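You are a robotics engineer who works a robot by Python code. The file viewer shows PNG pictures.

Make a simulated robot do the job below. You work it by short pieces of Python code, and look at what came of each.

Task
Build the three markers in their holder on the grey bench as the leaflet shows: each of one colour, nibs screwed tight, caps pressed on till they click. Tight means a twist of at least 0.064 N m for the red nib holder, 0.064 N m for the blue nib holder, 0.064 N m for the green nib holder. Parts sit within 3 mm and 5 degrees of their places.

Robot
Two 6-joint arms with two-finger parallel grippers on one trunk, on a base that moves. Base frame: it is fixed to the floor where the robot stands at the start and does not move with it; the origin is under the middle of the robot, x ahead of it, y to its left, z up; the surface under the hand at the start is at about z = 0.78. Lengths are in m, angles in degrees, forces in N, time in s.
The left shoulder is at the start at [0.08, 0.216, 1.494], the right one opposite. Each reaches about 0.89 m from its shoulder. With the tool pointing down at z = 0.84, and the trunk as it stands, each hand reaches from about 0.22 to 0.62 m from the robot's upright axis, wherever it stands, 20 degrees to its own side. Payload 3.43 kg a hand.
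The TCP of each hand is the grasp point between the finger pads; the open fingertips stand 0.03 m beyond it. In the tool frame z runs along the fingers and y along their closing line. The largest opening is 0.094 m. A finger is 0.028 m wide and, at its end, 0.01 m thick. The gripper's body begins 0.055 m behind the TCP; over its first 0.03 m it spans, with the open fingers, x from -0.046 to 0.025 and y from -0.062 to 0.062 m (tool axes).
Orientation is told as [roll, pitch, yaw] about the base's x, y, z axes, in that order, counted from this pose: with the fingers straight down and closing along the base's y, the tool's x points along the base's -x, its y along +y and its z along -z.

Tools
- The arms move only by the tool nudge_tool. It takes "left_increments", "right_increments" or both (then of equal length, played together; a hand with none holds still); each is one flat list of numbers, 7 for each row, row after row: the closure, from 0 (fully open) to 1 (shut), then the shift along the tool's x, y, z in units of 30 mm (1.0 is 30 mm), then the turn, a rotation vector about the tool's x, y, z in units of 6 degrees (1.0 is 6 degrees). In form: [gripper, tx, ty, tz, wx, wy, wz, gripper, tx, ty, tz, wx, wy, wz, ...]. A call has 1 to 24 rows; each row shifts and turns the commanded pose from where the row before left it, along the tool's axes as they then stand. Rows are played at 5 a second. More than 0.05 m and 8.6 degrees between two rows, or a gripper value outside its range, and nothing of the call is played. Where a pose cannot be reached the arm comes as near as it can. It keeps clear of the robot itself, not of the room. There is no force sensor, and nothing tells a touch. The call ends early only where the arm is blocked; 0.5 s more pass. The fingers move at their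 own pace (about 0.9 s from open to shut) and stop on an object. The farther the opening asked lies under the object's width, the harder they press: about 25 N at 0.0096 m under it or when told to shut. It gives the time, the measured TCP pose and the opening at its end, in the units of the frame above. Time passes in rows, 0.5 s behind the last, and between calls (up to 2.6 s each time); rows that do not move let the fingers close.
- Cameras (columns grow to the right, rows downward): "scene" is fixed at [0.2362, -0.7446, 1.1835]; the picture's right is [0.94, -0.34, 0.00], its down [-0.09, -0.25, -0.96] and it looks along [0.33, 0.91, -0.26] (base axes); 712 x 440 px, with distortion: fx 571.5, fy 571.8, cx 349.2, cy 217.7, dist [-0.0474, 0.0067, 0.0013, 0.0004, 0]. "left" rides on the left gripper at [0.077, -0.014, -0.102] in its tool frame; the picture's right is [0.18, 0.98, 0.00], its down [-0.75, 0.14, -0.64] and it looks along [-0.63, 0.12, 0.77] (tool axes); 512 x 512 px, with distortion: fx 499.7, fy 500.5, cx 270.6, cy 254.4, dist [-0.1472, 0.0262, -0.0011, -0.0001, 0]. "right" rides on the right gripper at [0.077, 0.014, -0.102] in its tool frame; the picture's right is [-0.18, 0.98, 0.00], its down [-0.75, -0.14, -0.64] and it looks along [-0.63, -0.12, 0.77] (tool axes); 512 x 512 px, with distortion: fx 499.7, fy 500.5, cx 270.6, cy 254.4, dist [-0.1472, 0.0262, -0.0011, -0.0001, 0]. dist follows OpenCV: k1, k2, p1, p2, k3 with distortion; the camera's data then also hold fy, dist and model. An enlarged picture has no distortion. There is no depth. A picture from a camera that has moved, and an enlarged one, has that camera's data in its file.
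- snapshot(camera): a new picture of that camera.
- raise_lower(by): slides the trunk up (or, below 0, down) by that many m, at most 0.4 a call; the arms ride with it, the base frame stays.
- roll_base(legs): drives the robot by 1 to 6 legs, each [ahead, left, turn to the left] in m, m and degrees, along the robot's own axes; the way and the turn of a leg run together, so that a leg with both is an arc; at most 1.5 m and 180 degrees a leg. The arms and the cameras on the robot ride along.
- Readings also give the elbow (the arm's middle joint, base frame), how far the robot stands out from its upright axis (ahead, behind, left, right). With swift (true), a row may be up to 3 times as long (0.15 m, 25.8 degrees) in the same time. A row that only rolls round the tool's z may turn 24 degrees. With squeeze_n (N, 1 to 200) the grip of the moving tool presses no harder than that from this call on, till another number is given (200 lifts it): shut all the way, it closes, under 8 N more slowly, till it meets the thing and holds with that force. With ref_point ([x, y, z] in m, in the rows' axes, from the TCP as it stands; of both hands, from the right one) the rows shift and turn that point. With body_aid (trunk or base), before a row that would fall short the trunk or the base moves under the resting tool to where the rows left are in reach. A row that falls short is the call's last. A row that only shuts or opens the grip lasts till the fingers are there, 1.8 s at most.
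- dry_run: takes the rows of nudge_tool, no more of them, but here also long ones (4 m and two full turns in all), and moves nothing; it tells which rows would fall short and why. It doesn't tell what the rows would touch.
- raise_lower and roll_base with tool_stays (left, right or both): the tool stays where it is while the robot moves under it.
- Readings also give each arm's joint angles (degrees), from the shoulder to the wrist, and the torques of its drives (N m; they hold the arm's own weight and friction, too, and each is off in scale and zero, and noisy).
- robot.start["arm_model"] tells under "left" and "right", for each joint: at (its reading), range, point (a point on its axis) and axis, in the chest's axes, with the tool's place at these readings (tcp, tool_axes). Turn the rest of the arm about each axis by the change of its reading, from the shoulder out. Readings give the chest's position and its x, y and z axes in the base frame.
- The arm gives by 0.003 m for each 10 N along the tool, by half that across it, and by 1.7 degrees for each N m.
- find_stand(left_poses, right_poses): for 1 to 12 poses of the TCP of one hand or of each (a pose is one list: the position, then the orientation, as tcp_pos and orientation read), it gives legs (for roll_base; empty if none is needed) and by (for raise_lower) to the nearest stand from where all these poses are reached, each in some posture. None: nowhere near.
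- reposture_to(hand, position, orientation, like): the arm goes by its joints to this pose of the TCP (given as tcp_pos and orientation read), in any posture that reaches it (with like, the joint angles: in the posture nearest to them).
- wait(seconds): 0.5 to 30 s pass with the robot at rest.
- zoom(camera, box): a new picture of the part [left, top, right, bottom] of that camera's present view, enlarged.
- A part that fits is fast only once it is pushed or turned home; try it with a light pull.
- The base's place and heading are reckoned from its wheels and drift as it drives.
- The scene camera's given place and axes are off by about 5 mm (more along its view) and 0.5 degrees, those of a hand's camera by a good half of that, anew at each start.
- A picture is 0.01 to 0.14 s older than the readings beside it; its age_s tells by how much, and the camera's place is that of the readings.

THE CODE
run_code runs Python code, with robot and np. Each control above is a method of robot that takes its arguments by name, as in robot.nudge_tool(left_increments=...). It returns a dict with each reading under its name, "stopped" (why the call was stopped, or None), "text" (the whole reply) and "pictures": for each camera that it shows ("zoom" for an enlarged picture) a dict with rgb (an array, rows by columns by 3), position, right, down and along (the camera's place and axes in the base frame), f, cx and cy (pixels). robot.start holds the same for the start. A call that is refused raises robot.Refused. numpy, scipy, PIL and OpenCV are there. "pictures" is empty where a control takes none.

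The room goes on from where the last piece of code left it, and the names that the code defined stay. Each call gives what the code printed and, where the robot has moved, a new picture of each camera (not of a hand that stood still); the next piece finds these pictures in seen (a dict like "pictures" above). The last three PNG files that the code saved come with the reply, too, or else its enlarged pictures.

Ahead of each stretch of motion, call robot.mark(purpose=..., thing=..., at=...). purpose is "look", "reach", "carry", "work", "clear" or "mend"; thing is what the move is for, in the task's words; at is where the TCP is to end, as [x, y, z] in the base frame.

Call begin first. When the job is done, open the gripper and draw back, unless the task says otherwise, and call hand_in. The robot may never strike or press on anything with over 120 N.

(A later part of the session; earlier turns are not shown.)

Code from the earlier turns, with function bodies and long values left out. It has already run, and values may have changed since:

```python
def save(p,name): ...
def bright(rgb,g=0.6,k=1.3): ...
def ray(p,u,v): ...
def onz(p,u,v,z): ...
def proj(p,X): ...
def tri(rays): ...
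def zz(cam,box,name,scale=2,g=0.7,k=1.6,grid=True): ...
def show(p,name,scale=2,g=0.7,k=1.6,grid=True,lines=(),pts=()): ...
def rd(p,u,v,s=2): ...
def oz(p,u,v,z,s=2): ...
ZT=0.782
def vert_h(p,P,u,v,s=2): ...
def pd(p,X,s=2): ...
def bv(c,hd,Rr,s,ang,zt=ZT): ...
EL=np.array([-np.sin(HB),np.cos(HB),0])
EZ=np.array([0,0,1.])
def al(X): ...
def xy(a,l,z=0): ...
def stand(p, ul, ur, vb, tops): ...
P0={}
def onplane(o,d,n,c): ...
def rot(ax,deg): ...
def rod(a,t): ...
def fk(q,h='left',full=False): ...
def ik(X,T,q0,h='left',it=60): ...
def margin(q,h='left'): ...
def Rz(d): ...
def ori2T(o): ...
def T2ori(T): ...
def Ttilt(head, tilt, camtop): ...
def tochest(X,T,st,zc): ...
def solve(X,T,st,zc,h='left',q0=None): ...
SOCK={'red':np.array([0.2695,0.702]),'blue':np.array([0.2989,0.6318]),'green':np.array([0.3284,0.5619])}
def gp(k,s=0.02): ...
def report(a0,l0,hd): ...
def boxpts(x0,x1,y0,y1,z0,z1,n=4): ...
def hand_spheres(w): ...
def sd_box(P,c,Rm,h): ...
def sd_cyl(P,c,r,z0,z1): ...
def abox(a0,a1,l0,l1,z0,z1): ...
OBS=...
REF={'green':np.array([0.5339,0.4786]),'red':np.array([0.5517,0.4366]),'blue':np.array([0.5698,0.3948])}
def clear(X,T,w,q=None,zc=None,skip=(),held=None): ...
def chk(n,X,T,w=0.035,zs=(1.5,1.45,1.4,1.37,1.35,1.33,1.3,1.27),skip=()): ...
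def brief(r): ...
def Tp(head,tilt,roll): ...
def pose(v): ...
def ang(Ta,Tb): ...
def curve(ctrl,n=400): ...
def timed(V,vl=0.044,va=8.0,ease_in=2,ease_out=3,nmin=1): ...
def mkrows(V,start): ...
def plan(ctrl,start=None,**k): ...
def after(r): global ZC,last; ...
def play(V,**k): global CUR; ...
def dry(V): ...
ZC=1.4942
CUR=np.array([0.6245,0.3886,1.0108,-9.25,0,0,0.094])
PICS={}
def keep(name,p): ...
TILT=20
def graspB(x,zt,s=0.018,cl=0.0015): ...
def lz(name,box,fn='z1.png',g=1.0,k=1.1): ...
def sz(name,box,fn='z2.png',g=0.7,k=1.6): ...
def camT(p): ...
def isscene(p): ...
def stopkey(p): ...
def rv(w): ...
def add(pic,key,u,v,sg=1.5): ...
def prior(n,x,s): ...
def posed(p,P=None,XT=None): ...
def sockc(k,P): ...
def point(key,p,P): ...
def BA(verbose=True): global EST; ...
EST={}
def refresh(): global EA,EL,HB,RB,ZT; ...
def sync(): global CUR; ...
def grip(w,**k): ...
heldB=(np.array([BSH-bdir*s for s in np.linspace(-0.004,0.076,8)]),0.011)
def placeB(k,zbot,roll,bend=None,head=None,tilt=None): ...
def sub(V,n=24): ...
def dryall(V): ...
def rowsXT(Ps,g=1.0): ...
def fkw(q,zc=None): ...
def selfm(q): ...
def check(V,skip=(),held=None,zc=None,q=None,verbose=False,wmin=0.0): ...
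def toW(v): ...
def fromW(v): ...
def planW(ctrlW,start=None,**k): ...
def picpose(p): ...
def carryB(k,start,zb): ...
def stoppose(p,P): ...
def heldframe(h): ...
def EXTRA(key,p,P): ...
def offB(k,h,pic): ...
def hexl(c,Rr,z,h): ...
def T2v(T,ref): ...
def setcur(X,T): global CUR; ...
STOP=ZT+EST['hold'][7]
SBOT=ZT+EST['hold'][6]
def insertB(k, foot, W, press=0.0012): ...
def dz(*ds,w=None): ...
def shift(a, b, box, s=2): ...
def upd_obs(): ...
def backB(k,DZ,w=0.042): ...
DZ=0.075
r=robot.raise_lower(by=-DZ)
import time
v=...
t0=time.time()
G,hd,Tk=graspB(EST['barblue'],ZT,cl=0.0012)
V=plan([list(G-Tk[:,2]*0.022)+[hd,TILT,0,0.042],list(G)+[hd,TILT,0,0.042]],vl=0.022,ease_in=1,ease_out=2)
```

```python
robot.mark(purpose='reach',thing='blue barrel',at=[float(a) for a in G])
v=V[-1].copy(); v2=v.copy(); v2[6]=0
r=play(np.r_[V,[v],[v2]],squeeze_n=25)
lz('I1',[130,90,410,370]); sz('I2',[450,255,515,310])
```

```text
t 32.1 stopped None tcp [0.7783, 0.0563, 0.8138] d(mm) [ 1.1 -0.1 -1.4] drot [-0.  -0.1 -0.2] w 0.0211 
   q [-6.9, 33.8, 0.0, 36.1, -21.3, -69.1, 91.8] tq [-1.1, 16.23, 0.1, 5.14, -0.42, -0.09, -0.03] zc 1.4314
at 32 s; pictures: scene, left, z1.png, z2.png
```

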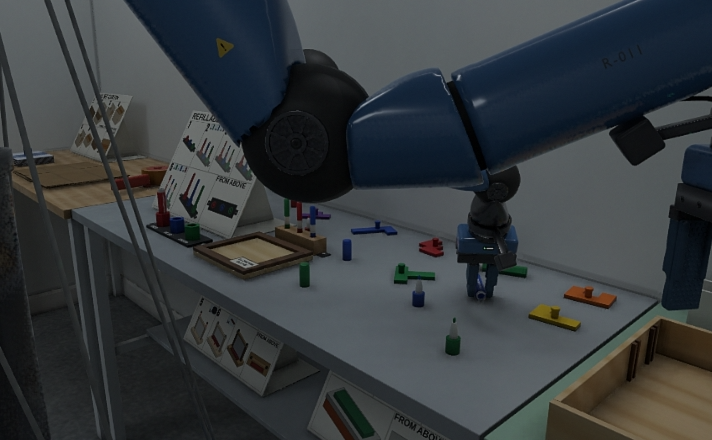

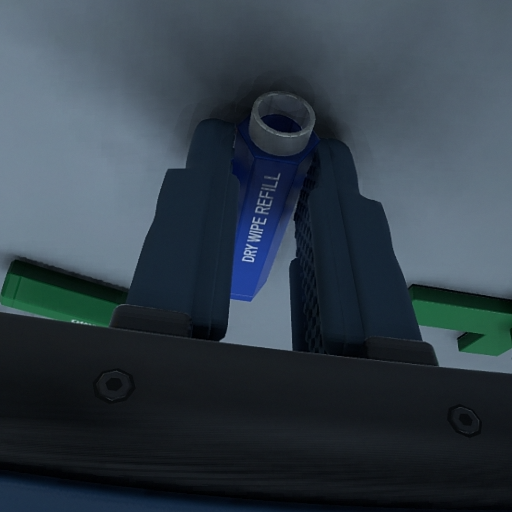

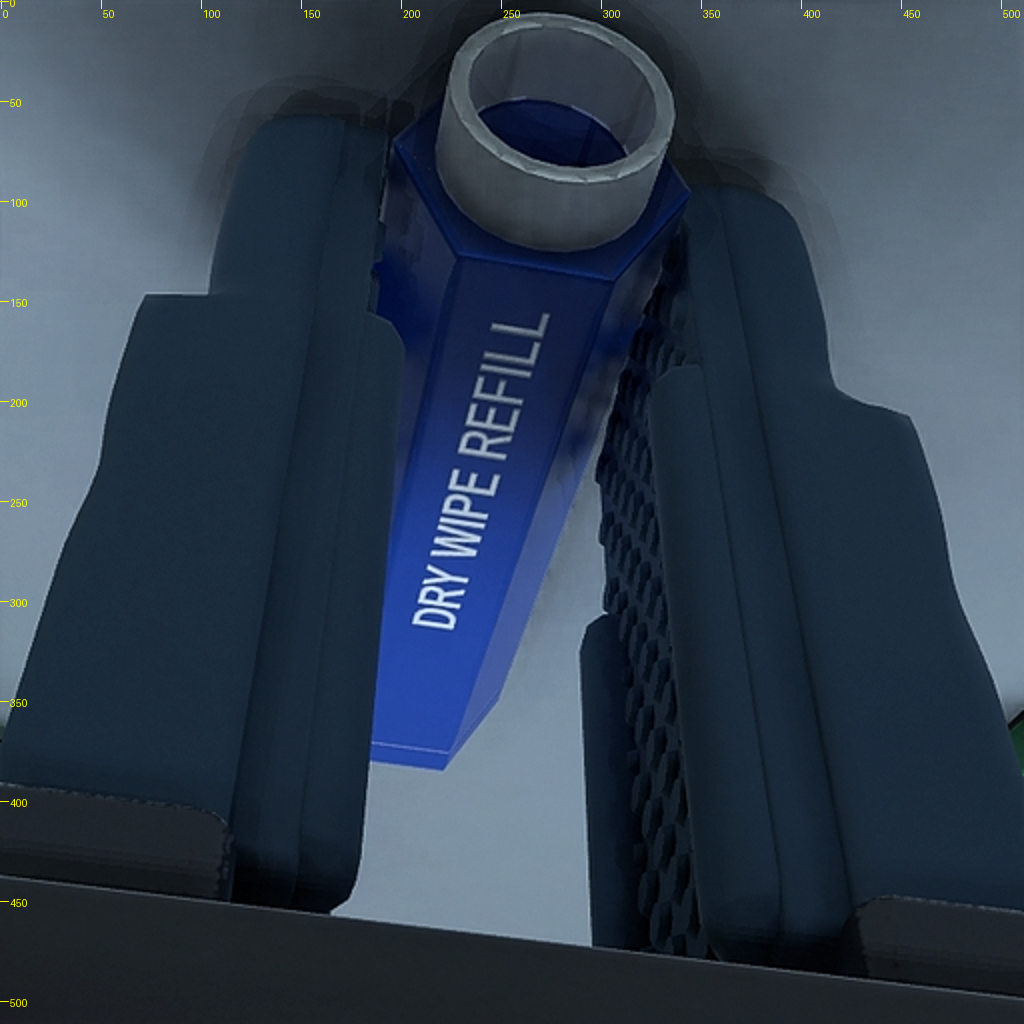

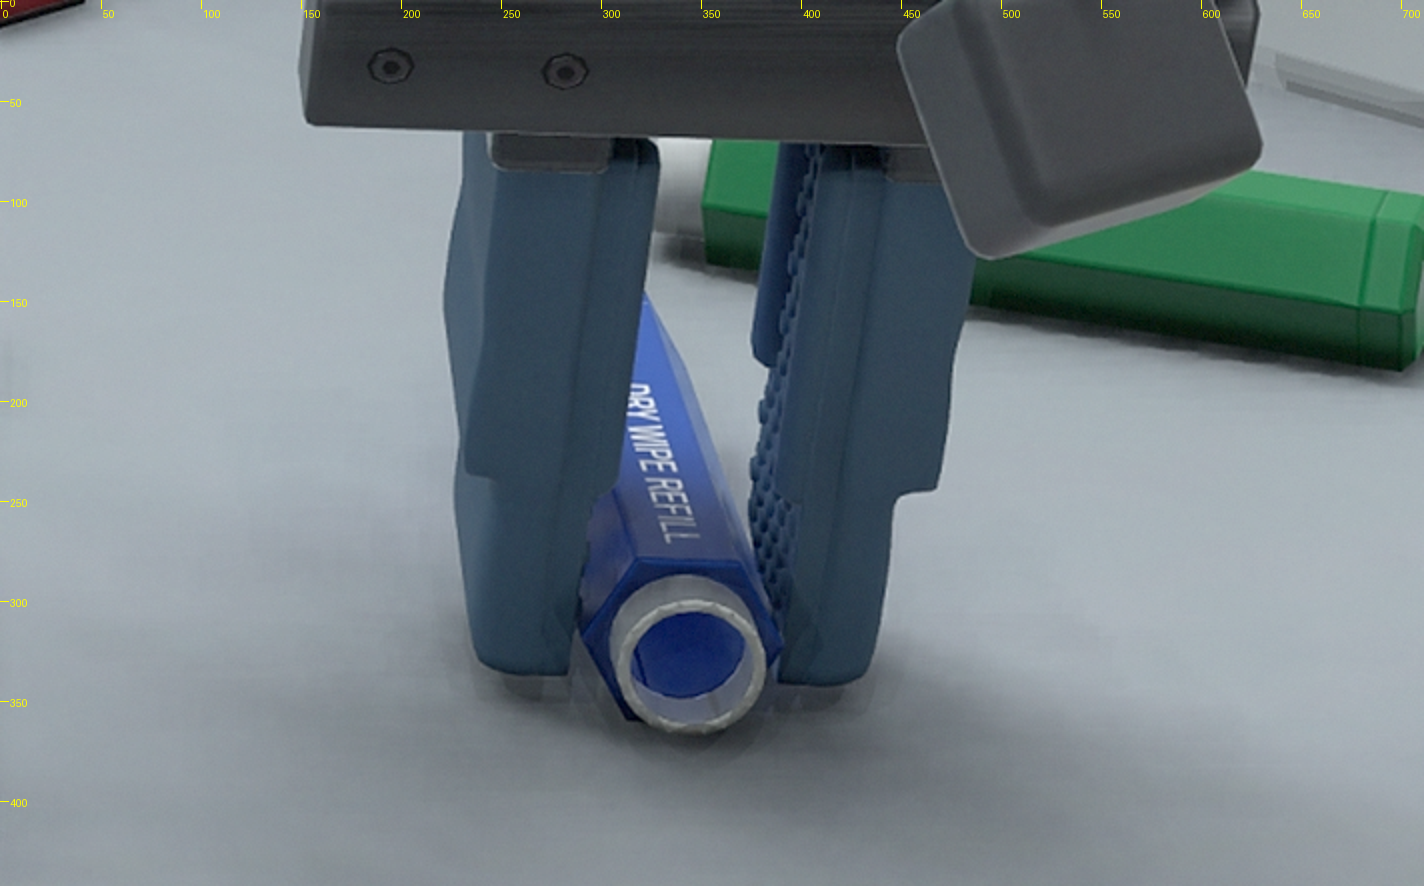

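```python
BLEN=0.0847
STOP=ZT+EST['hold'][7]; SBOT=ZT+EST['hold'][6]; HS=np.degrees(EST['hold'][2]); upd_obs()
def carryB(k,start,zb,mid=None):
    c,B=heldframe(EST['hred']); E=placeB(k,zb,180,bend=c-B[:,0]*BLEN); EW=toW(E)
    mid=[list(xy(0.62,-0.15,1.135))+[80,20,55,0]] if mid is None else mid
    return planW(mid+[list(xy(0.584,0.08,1.108))+[110,32,135,0],list(EW[:3]+[0,0,0.05]-EL*0.025)+[E[3],62,177,0],EW],start=start,va=8.4,vl=0.048)
UP=0.072; s0=CUR.copy(); s0[2]+=UP
V=carryB('blue',s0,STOP+0.012); check(V,held=heldB,skip=['table'],wmin=0.021,zc=ZC+UP)
robot.mark(purpose='carry',thing='blue barrel',at=[float(a) for a in placeB('blue',SBOT,180)[:3]])
r=robot.raise_lower(by=UP); CUR[2]+=UP; after(r)
t=robot.dry_run(left_increments=mkrows(sub(V),CUR))['text']; print(t)
if 'every row' in t:
    r=play(V)
    lz('J1',[130,90,410,370],'z3.png',g=0.7,k=1.4); lz('J3',[205,255,305,355],g=0.6,k=1.5); sz('J4',[157,198,202,238])
```

```text
rows 21 ikerr 0.0000 margins [30. 54. 42. 79. 22. 85.] self 1.1 dq 13 qend [ 77.  -3.   0.  69. -85. -45. -76.] [('sockblue', 0.01), ('refblue', 0.021), ('sockgreen', 0.023), ('leaflet', 0.032)]
t 33.5 stopped None tcp [0.7765, 0.0559, 0.8861] d(mm) [-0.7 -0.5 -1.1] drot [-0.  -0.1 -0.2] w 0.0211 
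   q [-6.9, 33.2, 0.0, 37.4, -21.1, -69.9, 91.4] tq [-0.47, 17.17, 0.07, 5.38, -0.41, -0.21, -0.14] zc 1.5026
every row is in reach
t 38.2 stopped None tcp [0.3114, 0.6054, 0.9045] d(mm) [ 1.5  0.7 -2.2] drot [-0.1  0.1 -0.1] w 0.0211 
   q [76.6, -2.6, 0.0, 68.5, -85.0, -45.1, -75.8] tq [-0.78, 7.89, 0.01, 5.3, -0.82, -0.44, -0.1] zc 1.5025
at 38 s; pictures: scene, right, left, z3.png, z1.png, z2.png
```

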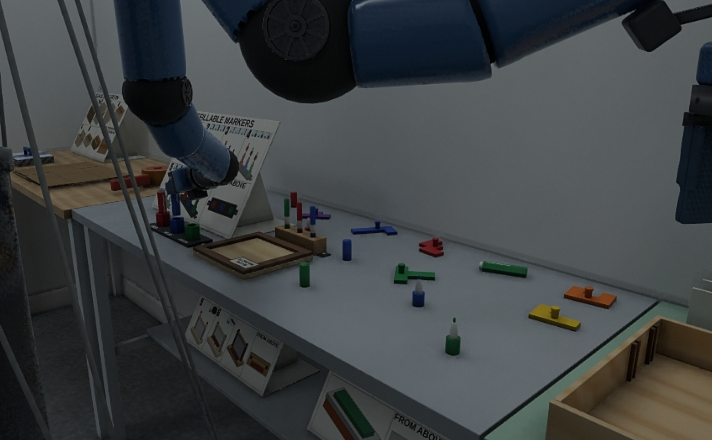

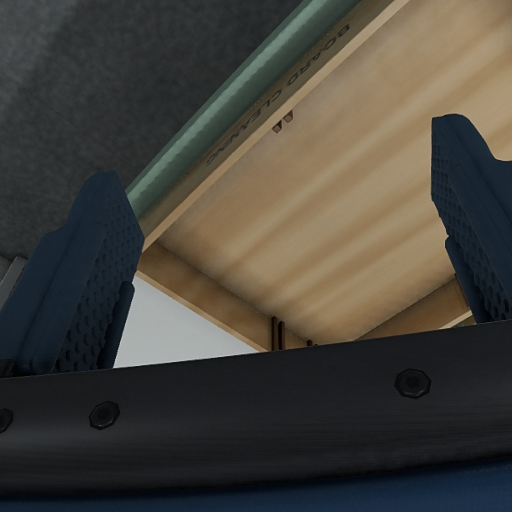

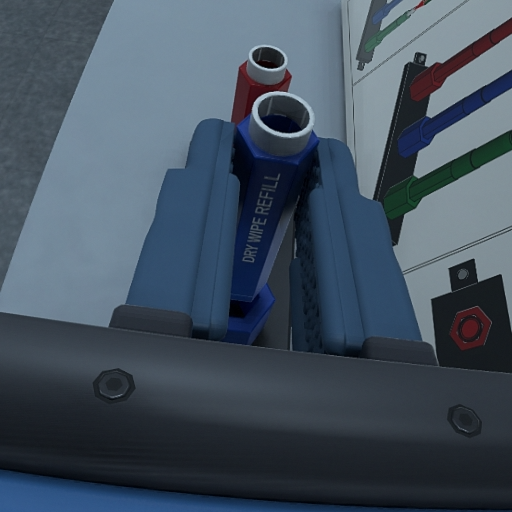

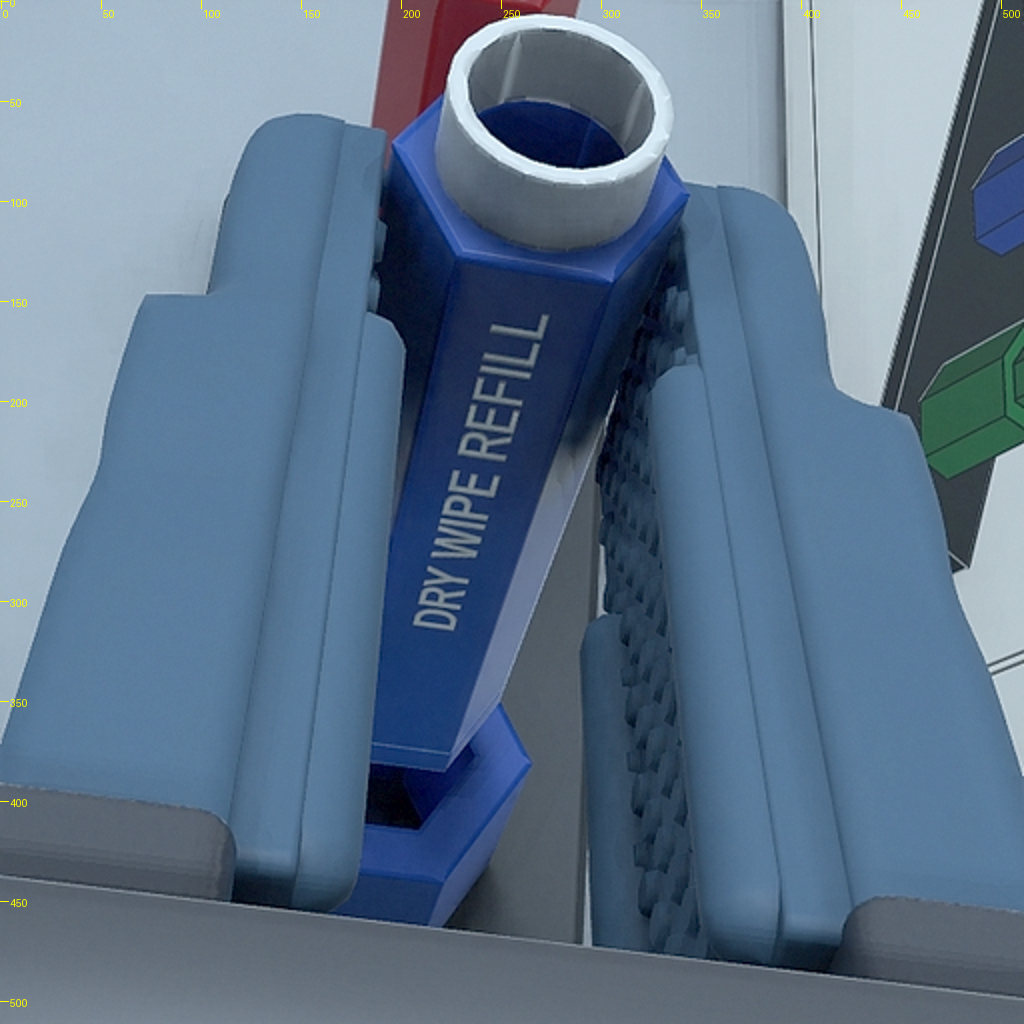

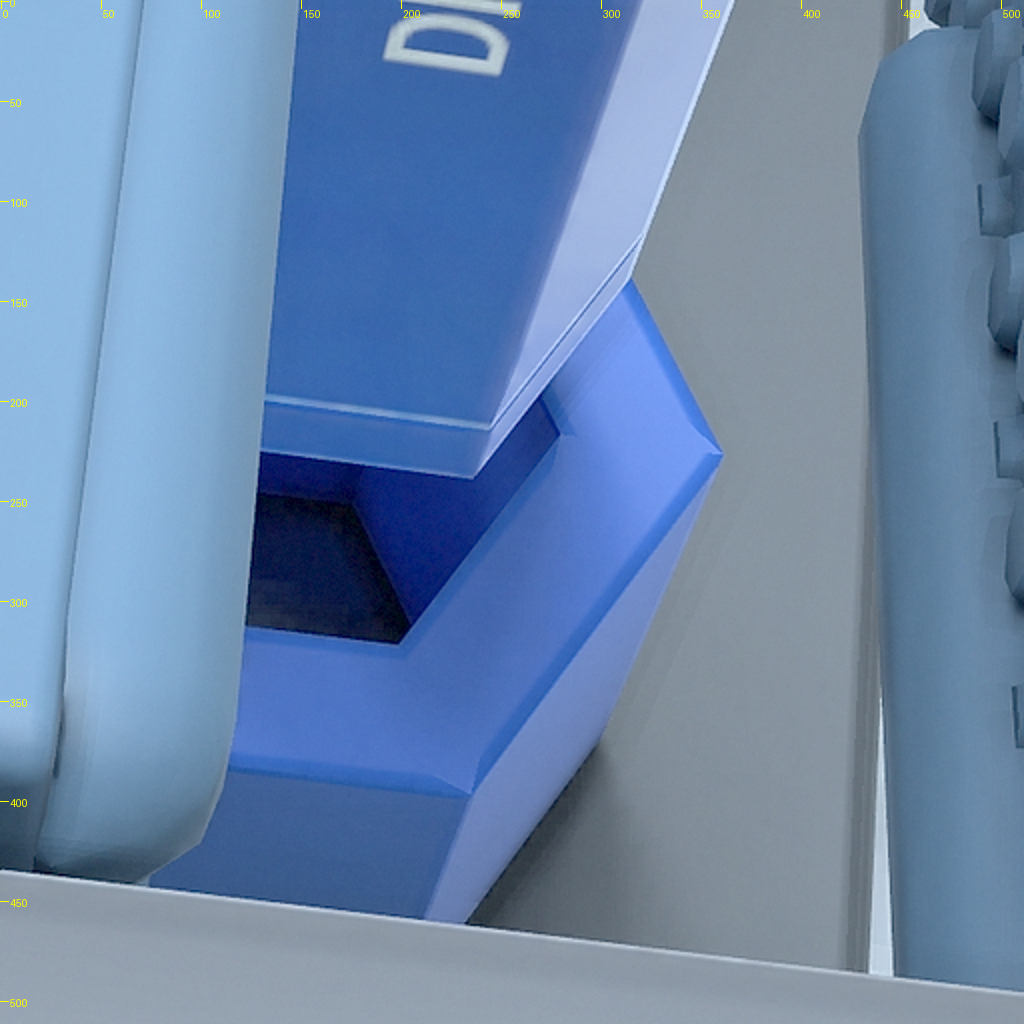

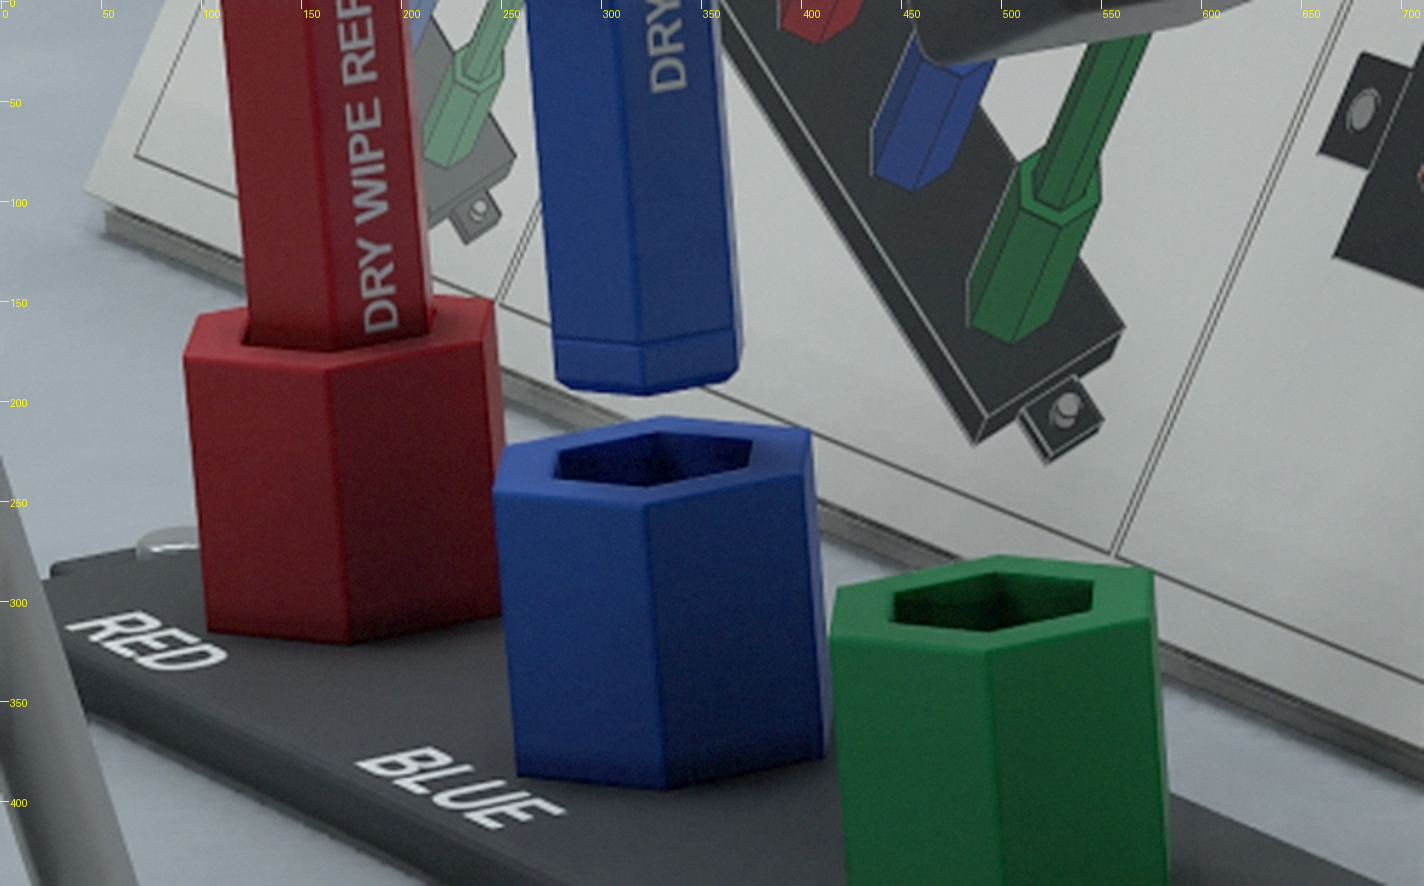

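```python
prior('hblue',np.r_[EST['hred'][:3],0,0,0],[.0015,.0003,.0015,.01,.005,.003])
for e,a,u,v in [(0,0,392,144),(0,60,458,254),(0,120,613,280),(0,180,690,195)]: add('J1',('held','hblue',e,a),u,v)
for e,a,u,v in [(1,120,472,478),(1,180,631,279)]: add('J3',('held','hblue',e,a),u,v,3)
for e,a,u,v in [(1,0,555,378),(1,60,643,385),(1,120,736,368)]: add('J4',('held','hblue',e,a),u,v,3)
for t,i,u,v in [('o',3,723,455),('i',3,560,434),('i',2,400,644),('o',2,470,795),('b',3,598,745)]: add('J3',('sock','blue',t,i),u,v,3)
for i,(u,v) in enumerate([(494,491),(646,504),(799,473),(810,429),(663,416),(507,447)]): add('J4',('sock','blue','o',i),u,v,3)
sd=BA(); print('held',EST['hblue'])
X,T,foot,top,W=offB('blue','hblue','J3'); print(X)
```

```text
res A1 rms 0.9 ('fin', -1, 1) [ 0.8 -2.7]
  res L3 rms 0.8 yAt [-0.4  2.2]
  res Zh rms 0.6 ('sock', 'red', 'b', 1) [2.2 0.3]
  res H1 rms 1.1 ('bar', 'blue', 0, 0) [ 1.2 -2.9]
sc [8.  4.1 0.8] [-0.17 -0.1   0.26] sd [2.1 1.4 1.2] [0.04 0.05 0.08]
he [-3.6  1.3  4.6] [-0.12  0.17  0.11] sd [0.2 0.2 0.5] [0.08 0.08 0.06]
zt [0.7812] sd [0.0006]
bR [0.0109 0.083 ] sd [0.     0.0002]
fin [0.0136 0.0007 0.0295] sd [0.0001 0.0001 0.0003]
hold [0.3008 0.6262 0.4051 0.0748 0.0183 0.0115 0.0068 0.0386] sd [0.0006 0.0007 0.0016 0.0002 0.0001 0.0001 0.0003 0.0003]
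held [ 0.0006 -0.      0.0027  0.0001 -0.001   0.0009]
foot-hole mm [0.66 2.73 8.73] axis lean deg [0.09 0.13] corner heading 23.08 socket 23.21
[0.3115 0.6061 0.9042]
at 38 s; pictures: none, as the robot has not moved
```

```python
def upd():
    global STOP,SBOT,HS
    refresh(); STOP=ZT+EST['hold'][7]; SBOT=ZT+EST['hold'][6]; HS=np.degrees(EST['hold'][2]); upd_obs()
upd(); setcur(X,T)
def insertB(k,foot,W,press=0.0015):
    X,T=pose(CUR); Wt=np.c_[EZ,-np.array([np.cos(np.radians(HS)),np.sin(np.radians(HS)),0]),np.zeros(3)]; Wt[:,2]=np.cross(Wt[:,0],Wt[:,1])
    T2=Wt@W.T@T; b=T.T@(foot-X); o=T2v(T2,CUR[3:6])
    at=lambda z:list(np.r_[SOCK[k],z]-T2@b)+list(o)+[0.0]
    return np.array([at(z) for z in (STOP+0.005,STOP+0.002,STOP-0.001,STOP-0.005,STOP-0.012,STOP-0.02,STOP-0.027,SBOT+0.001,SBOT-press)])
V=insertB('blue',foot,W); check(V,wmin=0.021)
robot.mark(purpose='carry',thing='blue barrel',at=[float(a) for a in V[-1][:3]])
r=play(V)
lz('K1',[130,90,410,370],g=0.7,k=1.4); sz('K2',[135,170,235,245])
print('in grip',shift('J1','K1',[440,20,680,300]))
```

```text
resync [ 1.5  1.3 -2.5] [-0.09 -0.03  0.09]
rows 9 ikerr 0.0000 margins [30. 64. 51. 68. 70. 98.] self 11.1 dq 3 qend [ 77.   2.   0.  53. -96. -45. -61.] [('sockgreen', 0.018), ('sockblue', 0.019), ('leaflet', 0.021), ('plate', 0.049)]
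t 40.1 stopped None tcp [0.3124, 0.6032, 0.8641] d(mm) [1.7 0.  2. ] drot [-0.1  0.1 -0. ] w 0.0211 
   q [76.4, 2.1, 0.0, 54.1, -94.8, -45.4, -61.8] tq [-0.75, 7.82, -0.08, 4.34, -0.56, -0.25, -0.1] zc 1.5026
in grip [-0.17 -0.01  0.96]
at 40 s; pictures: scene, left, z1.png, z2.png
```

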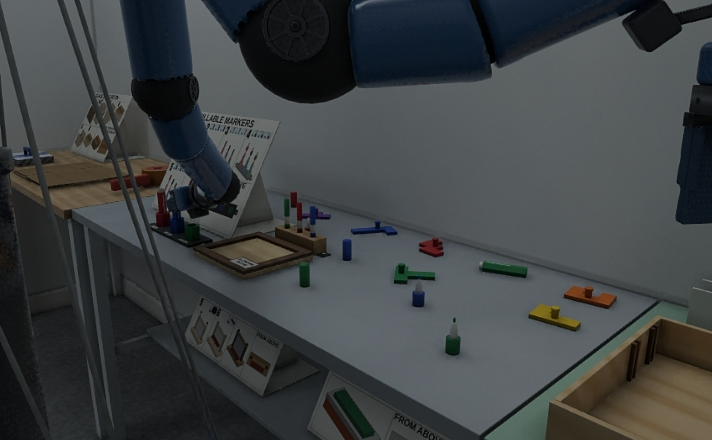

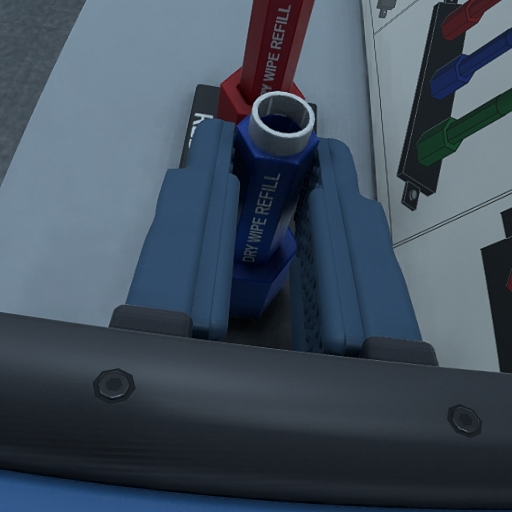

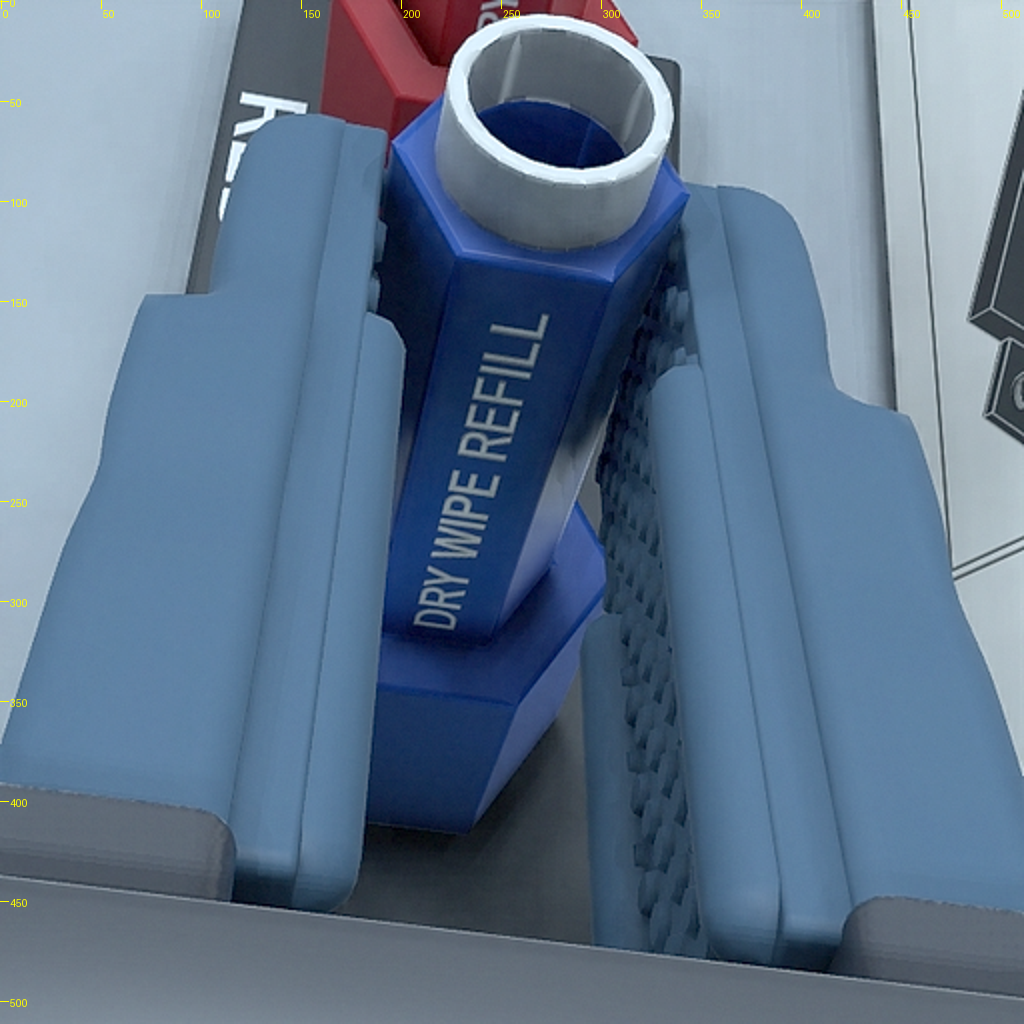

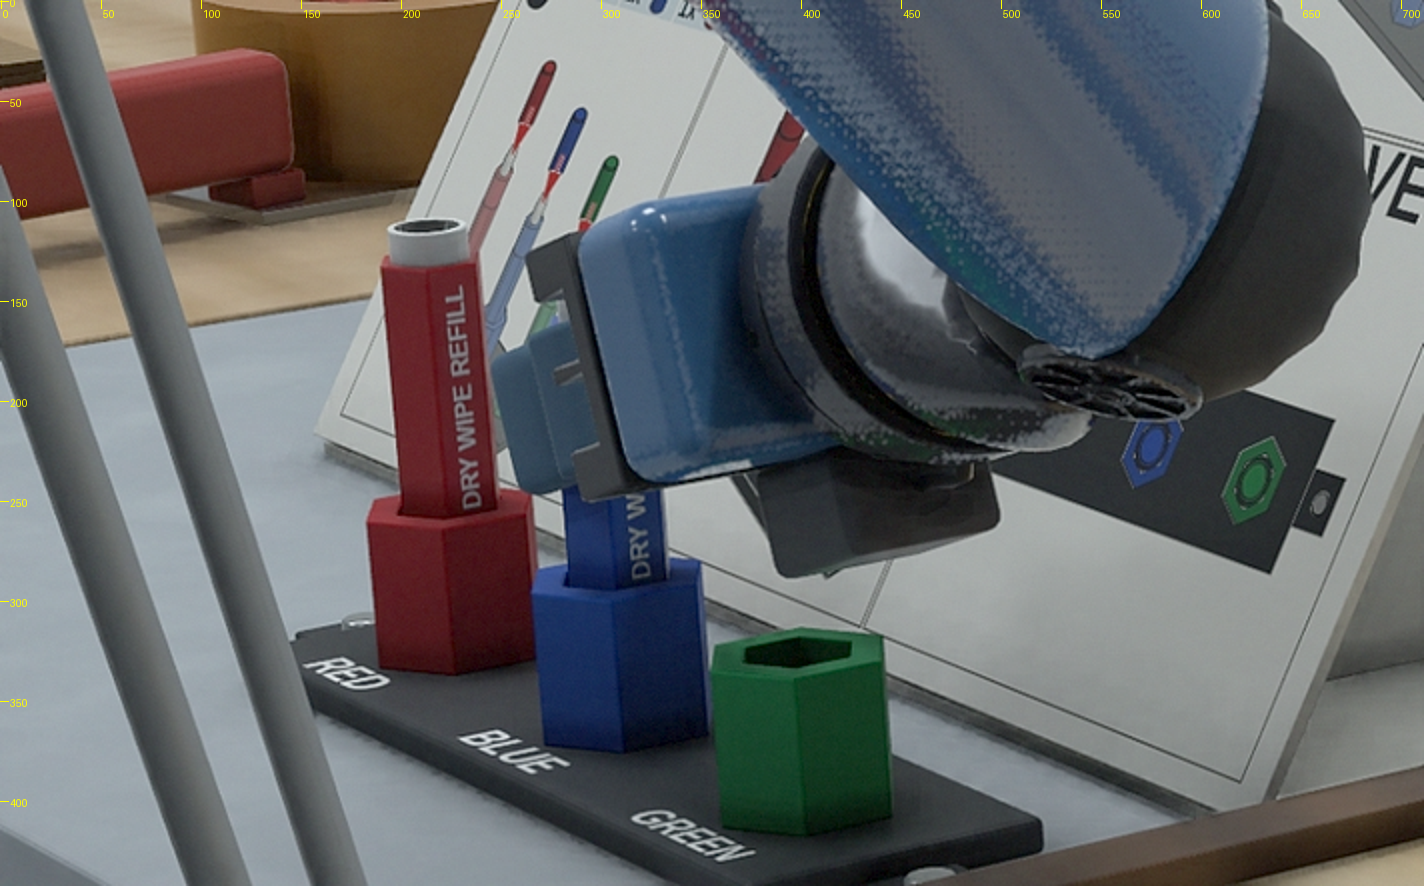

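```python
OBS['mblue']=('c',SOCK['blue'],0.011,0.77,SBOT+0.092)
DZ=0.135; w=0.042
G,hd,Tk=graspB(EST['bargreen'],ZT); H=G-Tk[:,2]*0.04+[0,0,0.005+DZ]
s0=CUR.copy(); s0[6]=w; W0=toW(s0); T=pose(CUR)[1]
c=[list(W0[:3]-T[:,2]*0.045+[0,0,0.015])+list(CUR[3:6])+[w],list(xy(0.575,0.10,1.12))+[115,42,180,w],list(xy(0.72,-0.05,1.2))+[130,0,180,w],toW(list(H)+[hd+180,-TILT,180,w])]
V=np.r_[[s0],planW(c,start=s0,va=8.4,vl=0.048)]; check(V); dryall(V)
print(np.abs(Tp(hd+180,-TILT,180)-Tk).max())
```

```text
rows 19 ikerr 0.0000 margins [30. 54. 44. 68.  9. 76.] self 1.4 dq 14 qend [ 19.  33.   0.  57.  16. -78. -53.] [('mblue', 0.01), ('sockgreen', 0.018), ('sockblue', 0.019), ('leaflet', 0.021)]
   DRY: every row is in reach
5.551115123125783e-17
at 40 s; pictures: scene
```

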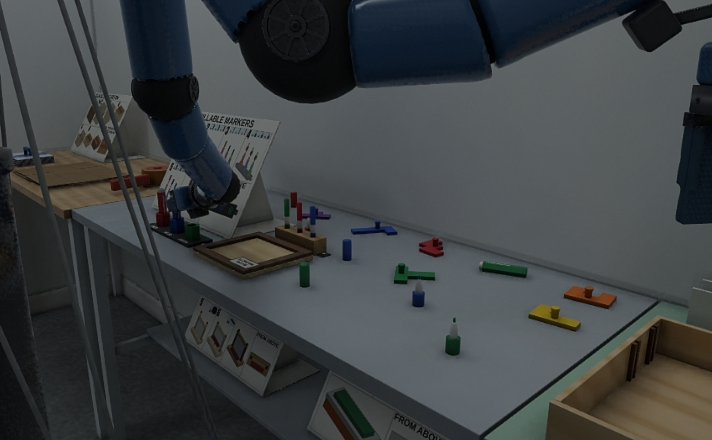

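```python
robot.mark(purpose='clear',thing='blue barrel',at=[float(a) for a in V[0][:3]])
r=play(V[:1])
lz('K3',[140,80,400,340],'z1.png',g=0.7,k=1.4)
robot.mark(purpose='reach',thing='green barrel',at=[float(a) for a in G])
r=play(V[1:])
r=robot.raise_lower(by=-DZ); CUR[2]-=DZ; after(r)
lz('M1',[150,30,390,270],'z3.png')
```

```text
t 41.2 stopped None tcp [0.3124, 0.6024, 0.8626] d(mm) [ 1.7 -0.8  0.5] drot [-0.   0.1 -0. ] w 0.0418 
   q [76.3, 2.4, 0.0, 53.4, -95.3, -45.5, -61.1] tq [-0.77, 7.61, 0.13, 5.29, -0.88, -0.67, -0.14] zc 1.5025
t 45.1 stopped None tcp [0.8535, 0.1745, 0.9954] d(mm) [ 0.2 -0.6  2.1] drot [-0.  -0.1 -0.2] w 0.0418 
   q [18.8, 33.1, 0.0, 57.9, 15.9, -78.7, -53.3] tq [-0.85, 17.71, 0.33, 6.51, 0.16, 0.18, -0.09] zc 1.5025
t 47.3 stopped None tcp [0.8518, 0.175, 0.8599] d(mm) [-1.5 -0.1  1.6] drot [ 0.1 -0.2 -0.2] w 0.0418 
   q [18.7, 33.1, 0.0, 58.0, 15.9, -78.6, -53.3] tq [-0.33, 18.07, 0.24, 5.81, 0.27, 0.18, -0.12] zc 1.3669
at 47 s; pictures: scene, right, left, z1.png, z3.png
```

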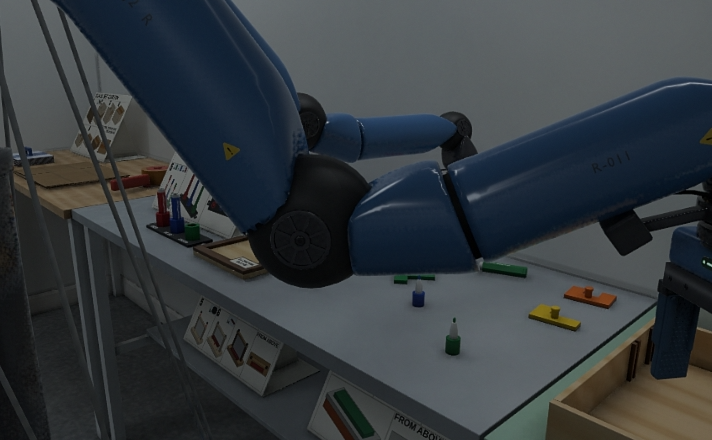

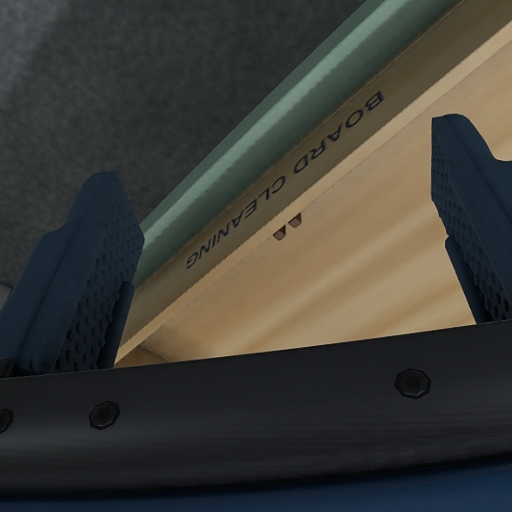

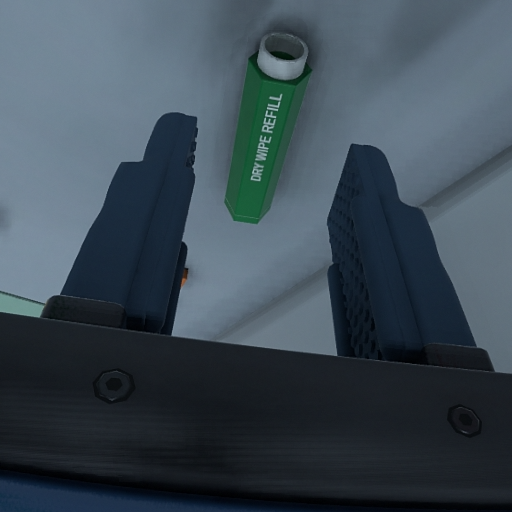

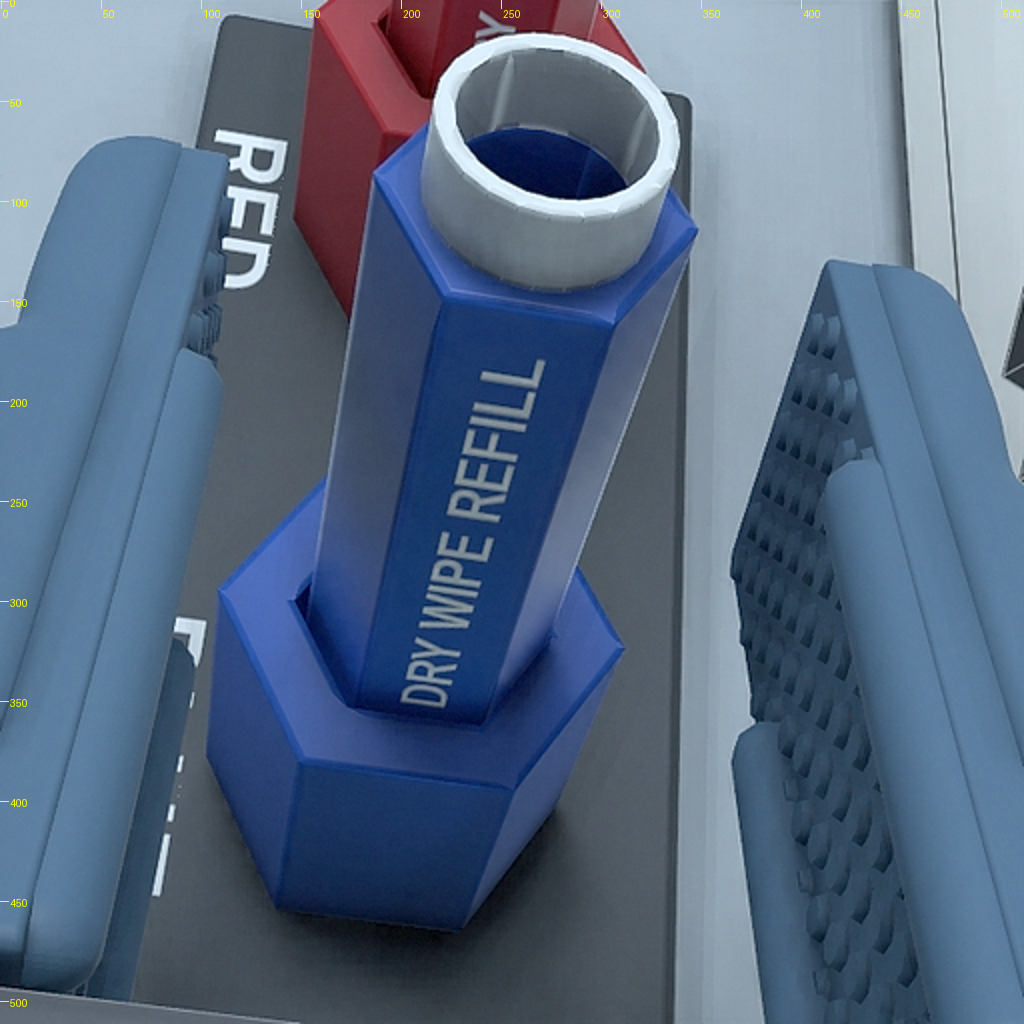

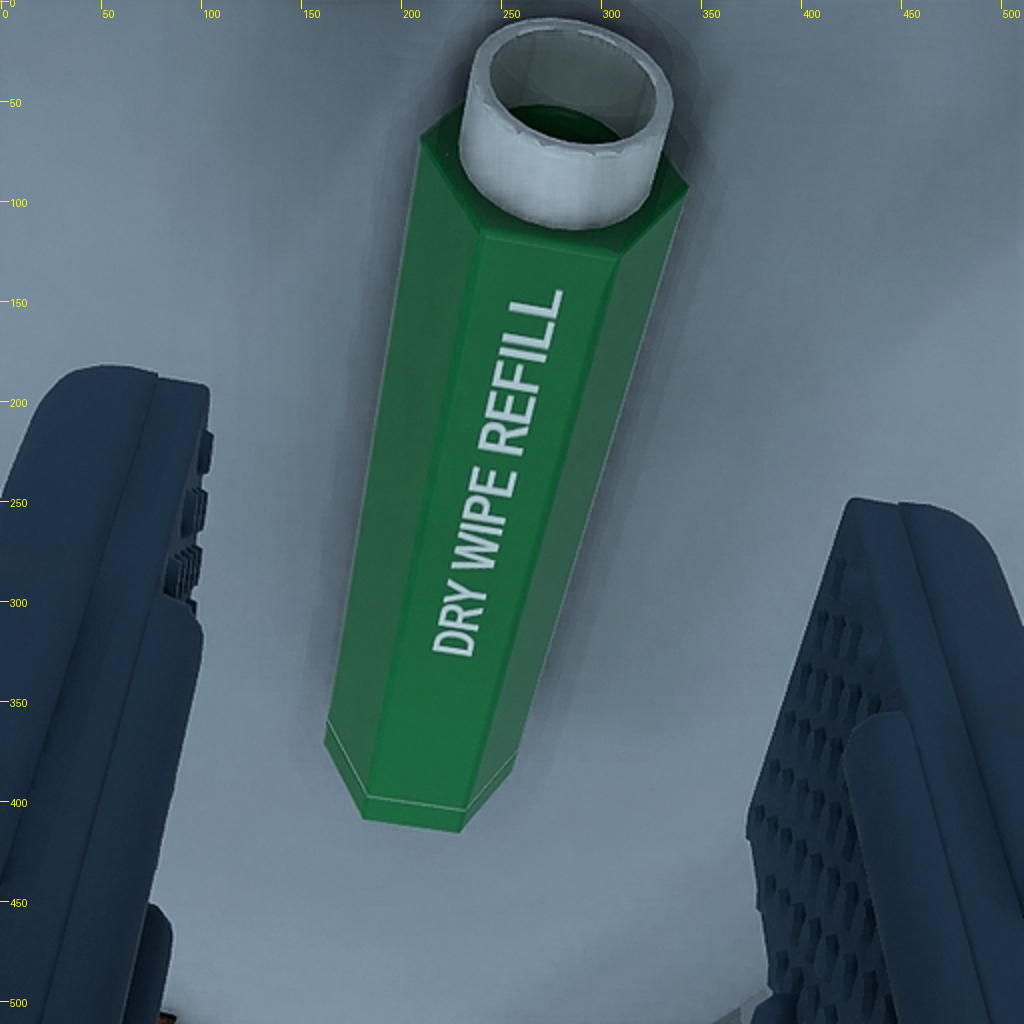

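```python
for t,i,u,v in [('o',0,217,590),('o',1,300,761),('o',2,512,789),('o',3,625,648),('b',0,206,754),('b',1,276,908),('b',2,463,930)]: add('K3',('sock','blue',t,i),u,v,2)
for e,a,u,v in [(0,0,420,137),(0,60,481,229),(0,120,620,253),(0,180,690,186),(1,0,323,742),(1,60,363,819),(1,120,459,833),(1,180,513,771)]: add('M1',('bar','green',e,a),u,v)
sd=BA(); upd(); setcur(*stoppose(PICS['M1'],EST))
G,hd,Tk=graspB(EST['bargreen'],ZT,cl=0.0008); print(G,hd)
V=plan([list(G-Tk[:,2]*0.022)+[hd+180,-TILT,180,0.042],list(G)+[hd+180,-TILT,180,0.042]],vl=0.022,ease_in=1,ease_out=2); check(V)
robot.mark(purpose='reach',thing='green barrel',at=[float(a) for a in G])
v=V[-1].copy(); v2=v.copy(); v2[6]=0
r=play(np.r_[V,[v],[v2]],squeeze_n=25)
lz('N1',[130,90,410,370])
```

```text
res A1 rms 0.9 ('fin', -1, 1) [ 0.7 -2.7]
  res L3 rms 0.8 yAt [-0.4  2.2]
  res Zh rms 0.6 ('sock', 'red', 'b', 1) [2.2 0.3]
  res H1 rms 1.1 ('bar', 'blue', 0, 0) [ 1.1 -2.9]
sc [8.2 4.3 0.5] [-0.16 -0.09  0.27] sd [2.  1.2 1.2] [0.04 0.04 0.08]
he [-3.6  1.2  4.6] [-0.13  0.15  0.11] sd [0.2 0.2 0.4] [0.07 0.08 0.06]
zt [0.7811] sd [0.0005]
bR [0.0109 0.083 ] sd [0.     0.0002]
fin [0.0136 0.0007 0.0294] sd [0.0001 0.0001 0.0003]
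hold [0.3009 0.626  0.4051 0.0749 0.0183 0.0115 0.0069 0.0386] sd [0.0005 0.0006 0.0015 0.0002 0.0001 0.0001 0.0003 0.0003]
resync [-1.3 -0.2  3.1] [ 0.37 -0.17  0.57]
[0.8631 0.1652 0.8149] -45.31176508167155
rows 4 ikerr 0.0000 margins [ 88.  86.  39. 147.  38. 116.] self 62.5 dq 7 qend [ 18.  38.   0.  41.  17. -67. -56.] [('table', 0.001), ('wall', 0.031), ('greenmagknob', 0.08), ('greenmag', 0.083)]
t 49.6 stopped None tcp [0.8644, 0.1652, 0.8144] d(mm) [ 1.3 -0.  -0.5] drot [0.2 0.2 0. ] w 0.0211 
   q [17.7, 38.5, 0.0, 40.0, 16.6, -66.6, -55.8] tq [-0.43, 18.99, 0.42, 4.96, 0.14, 0.14, -0.04] zc 1.3669
at 50 s; pictures: scene, left, z1.png
```

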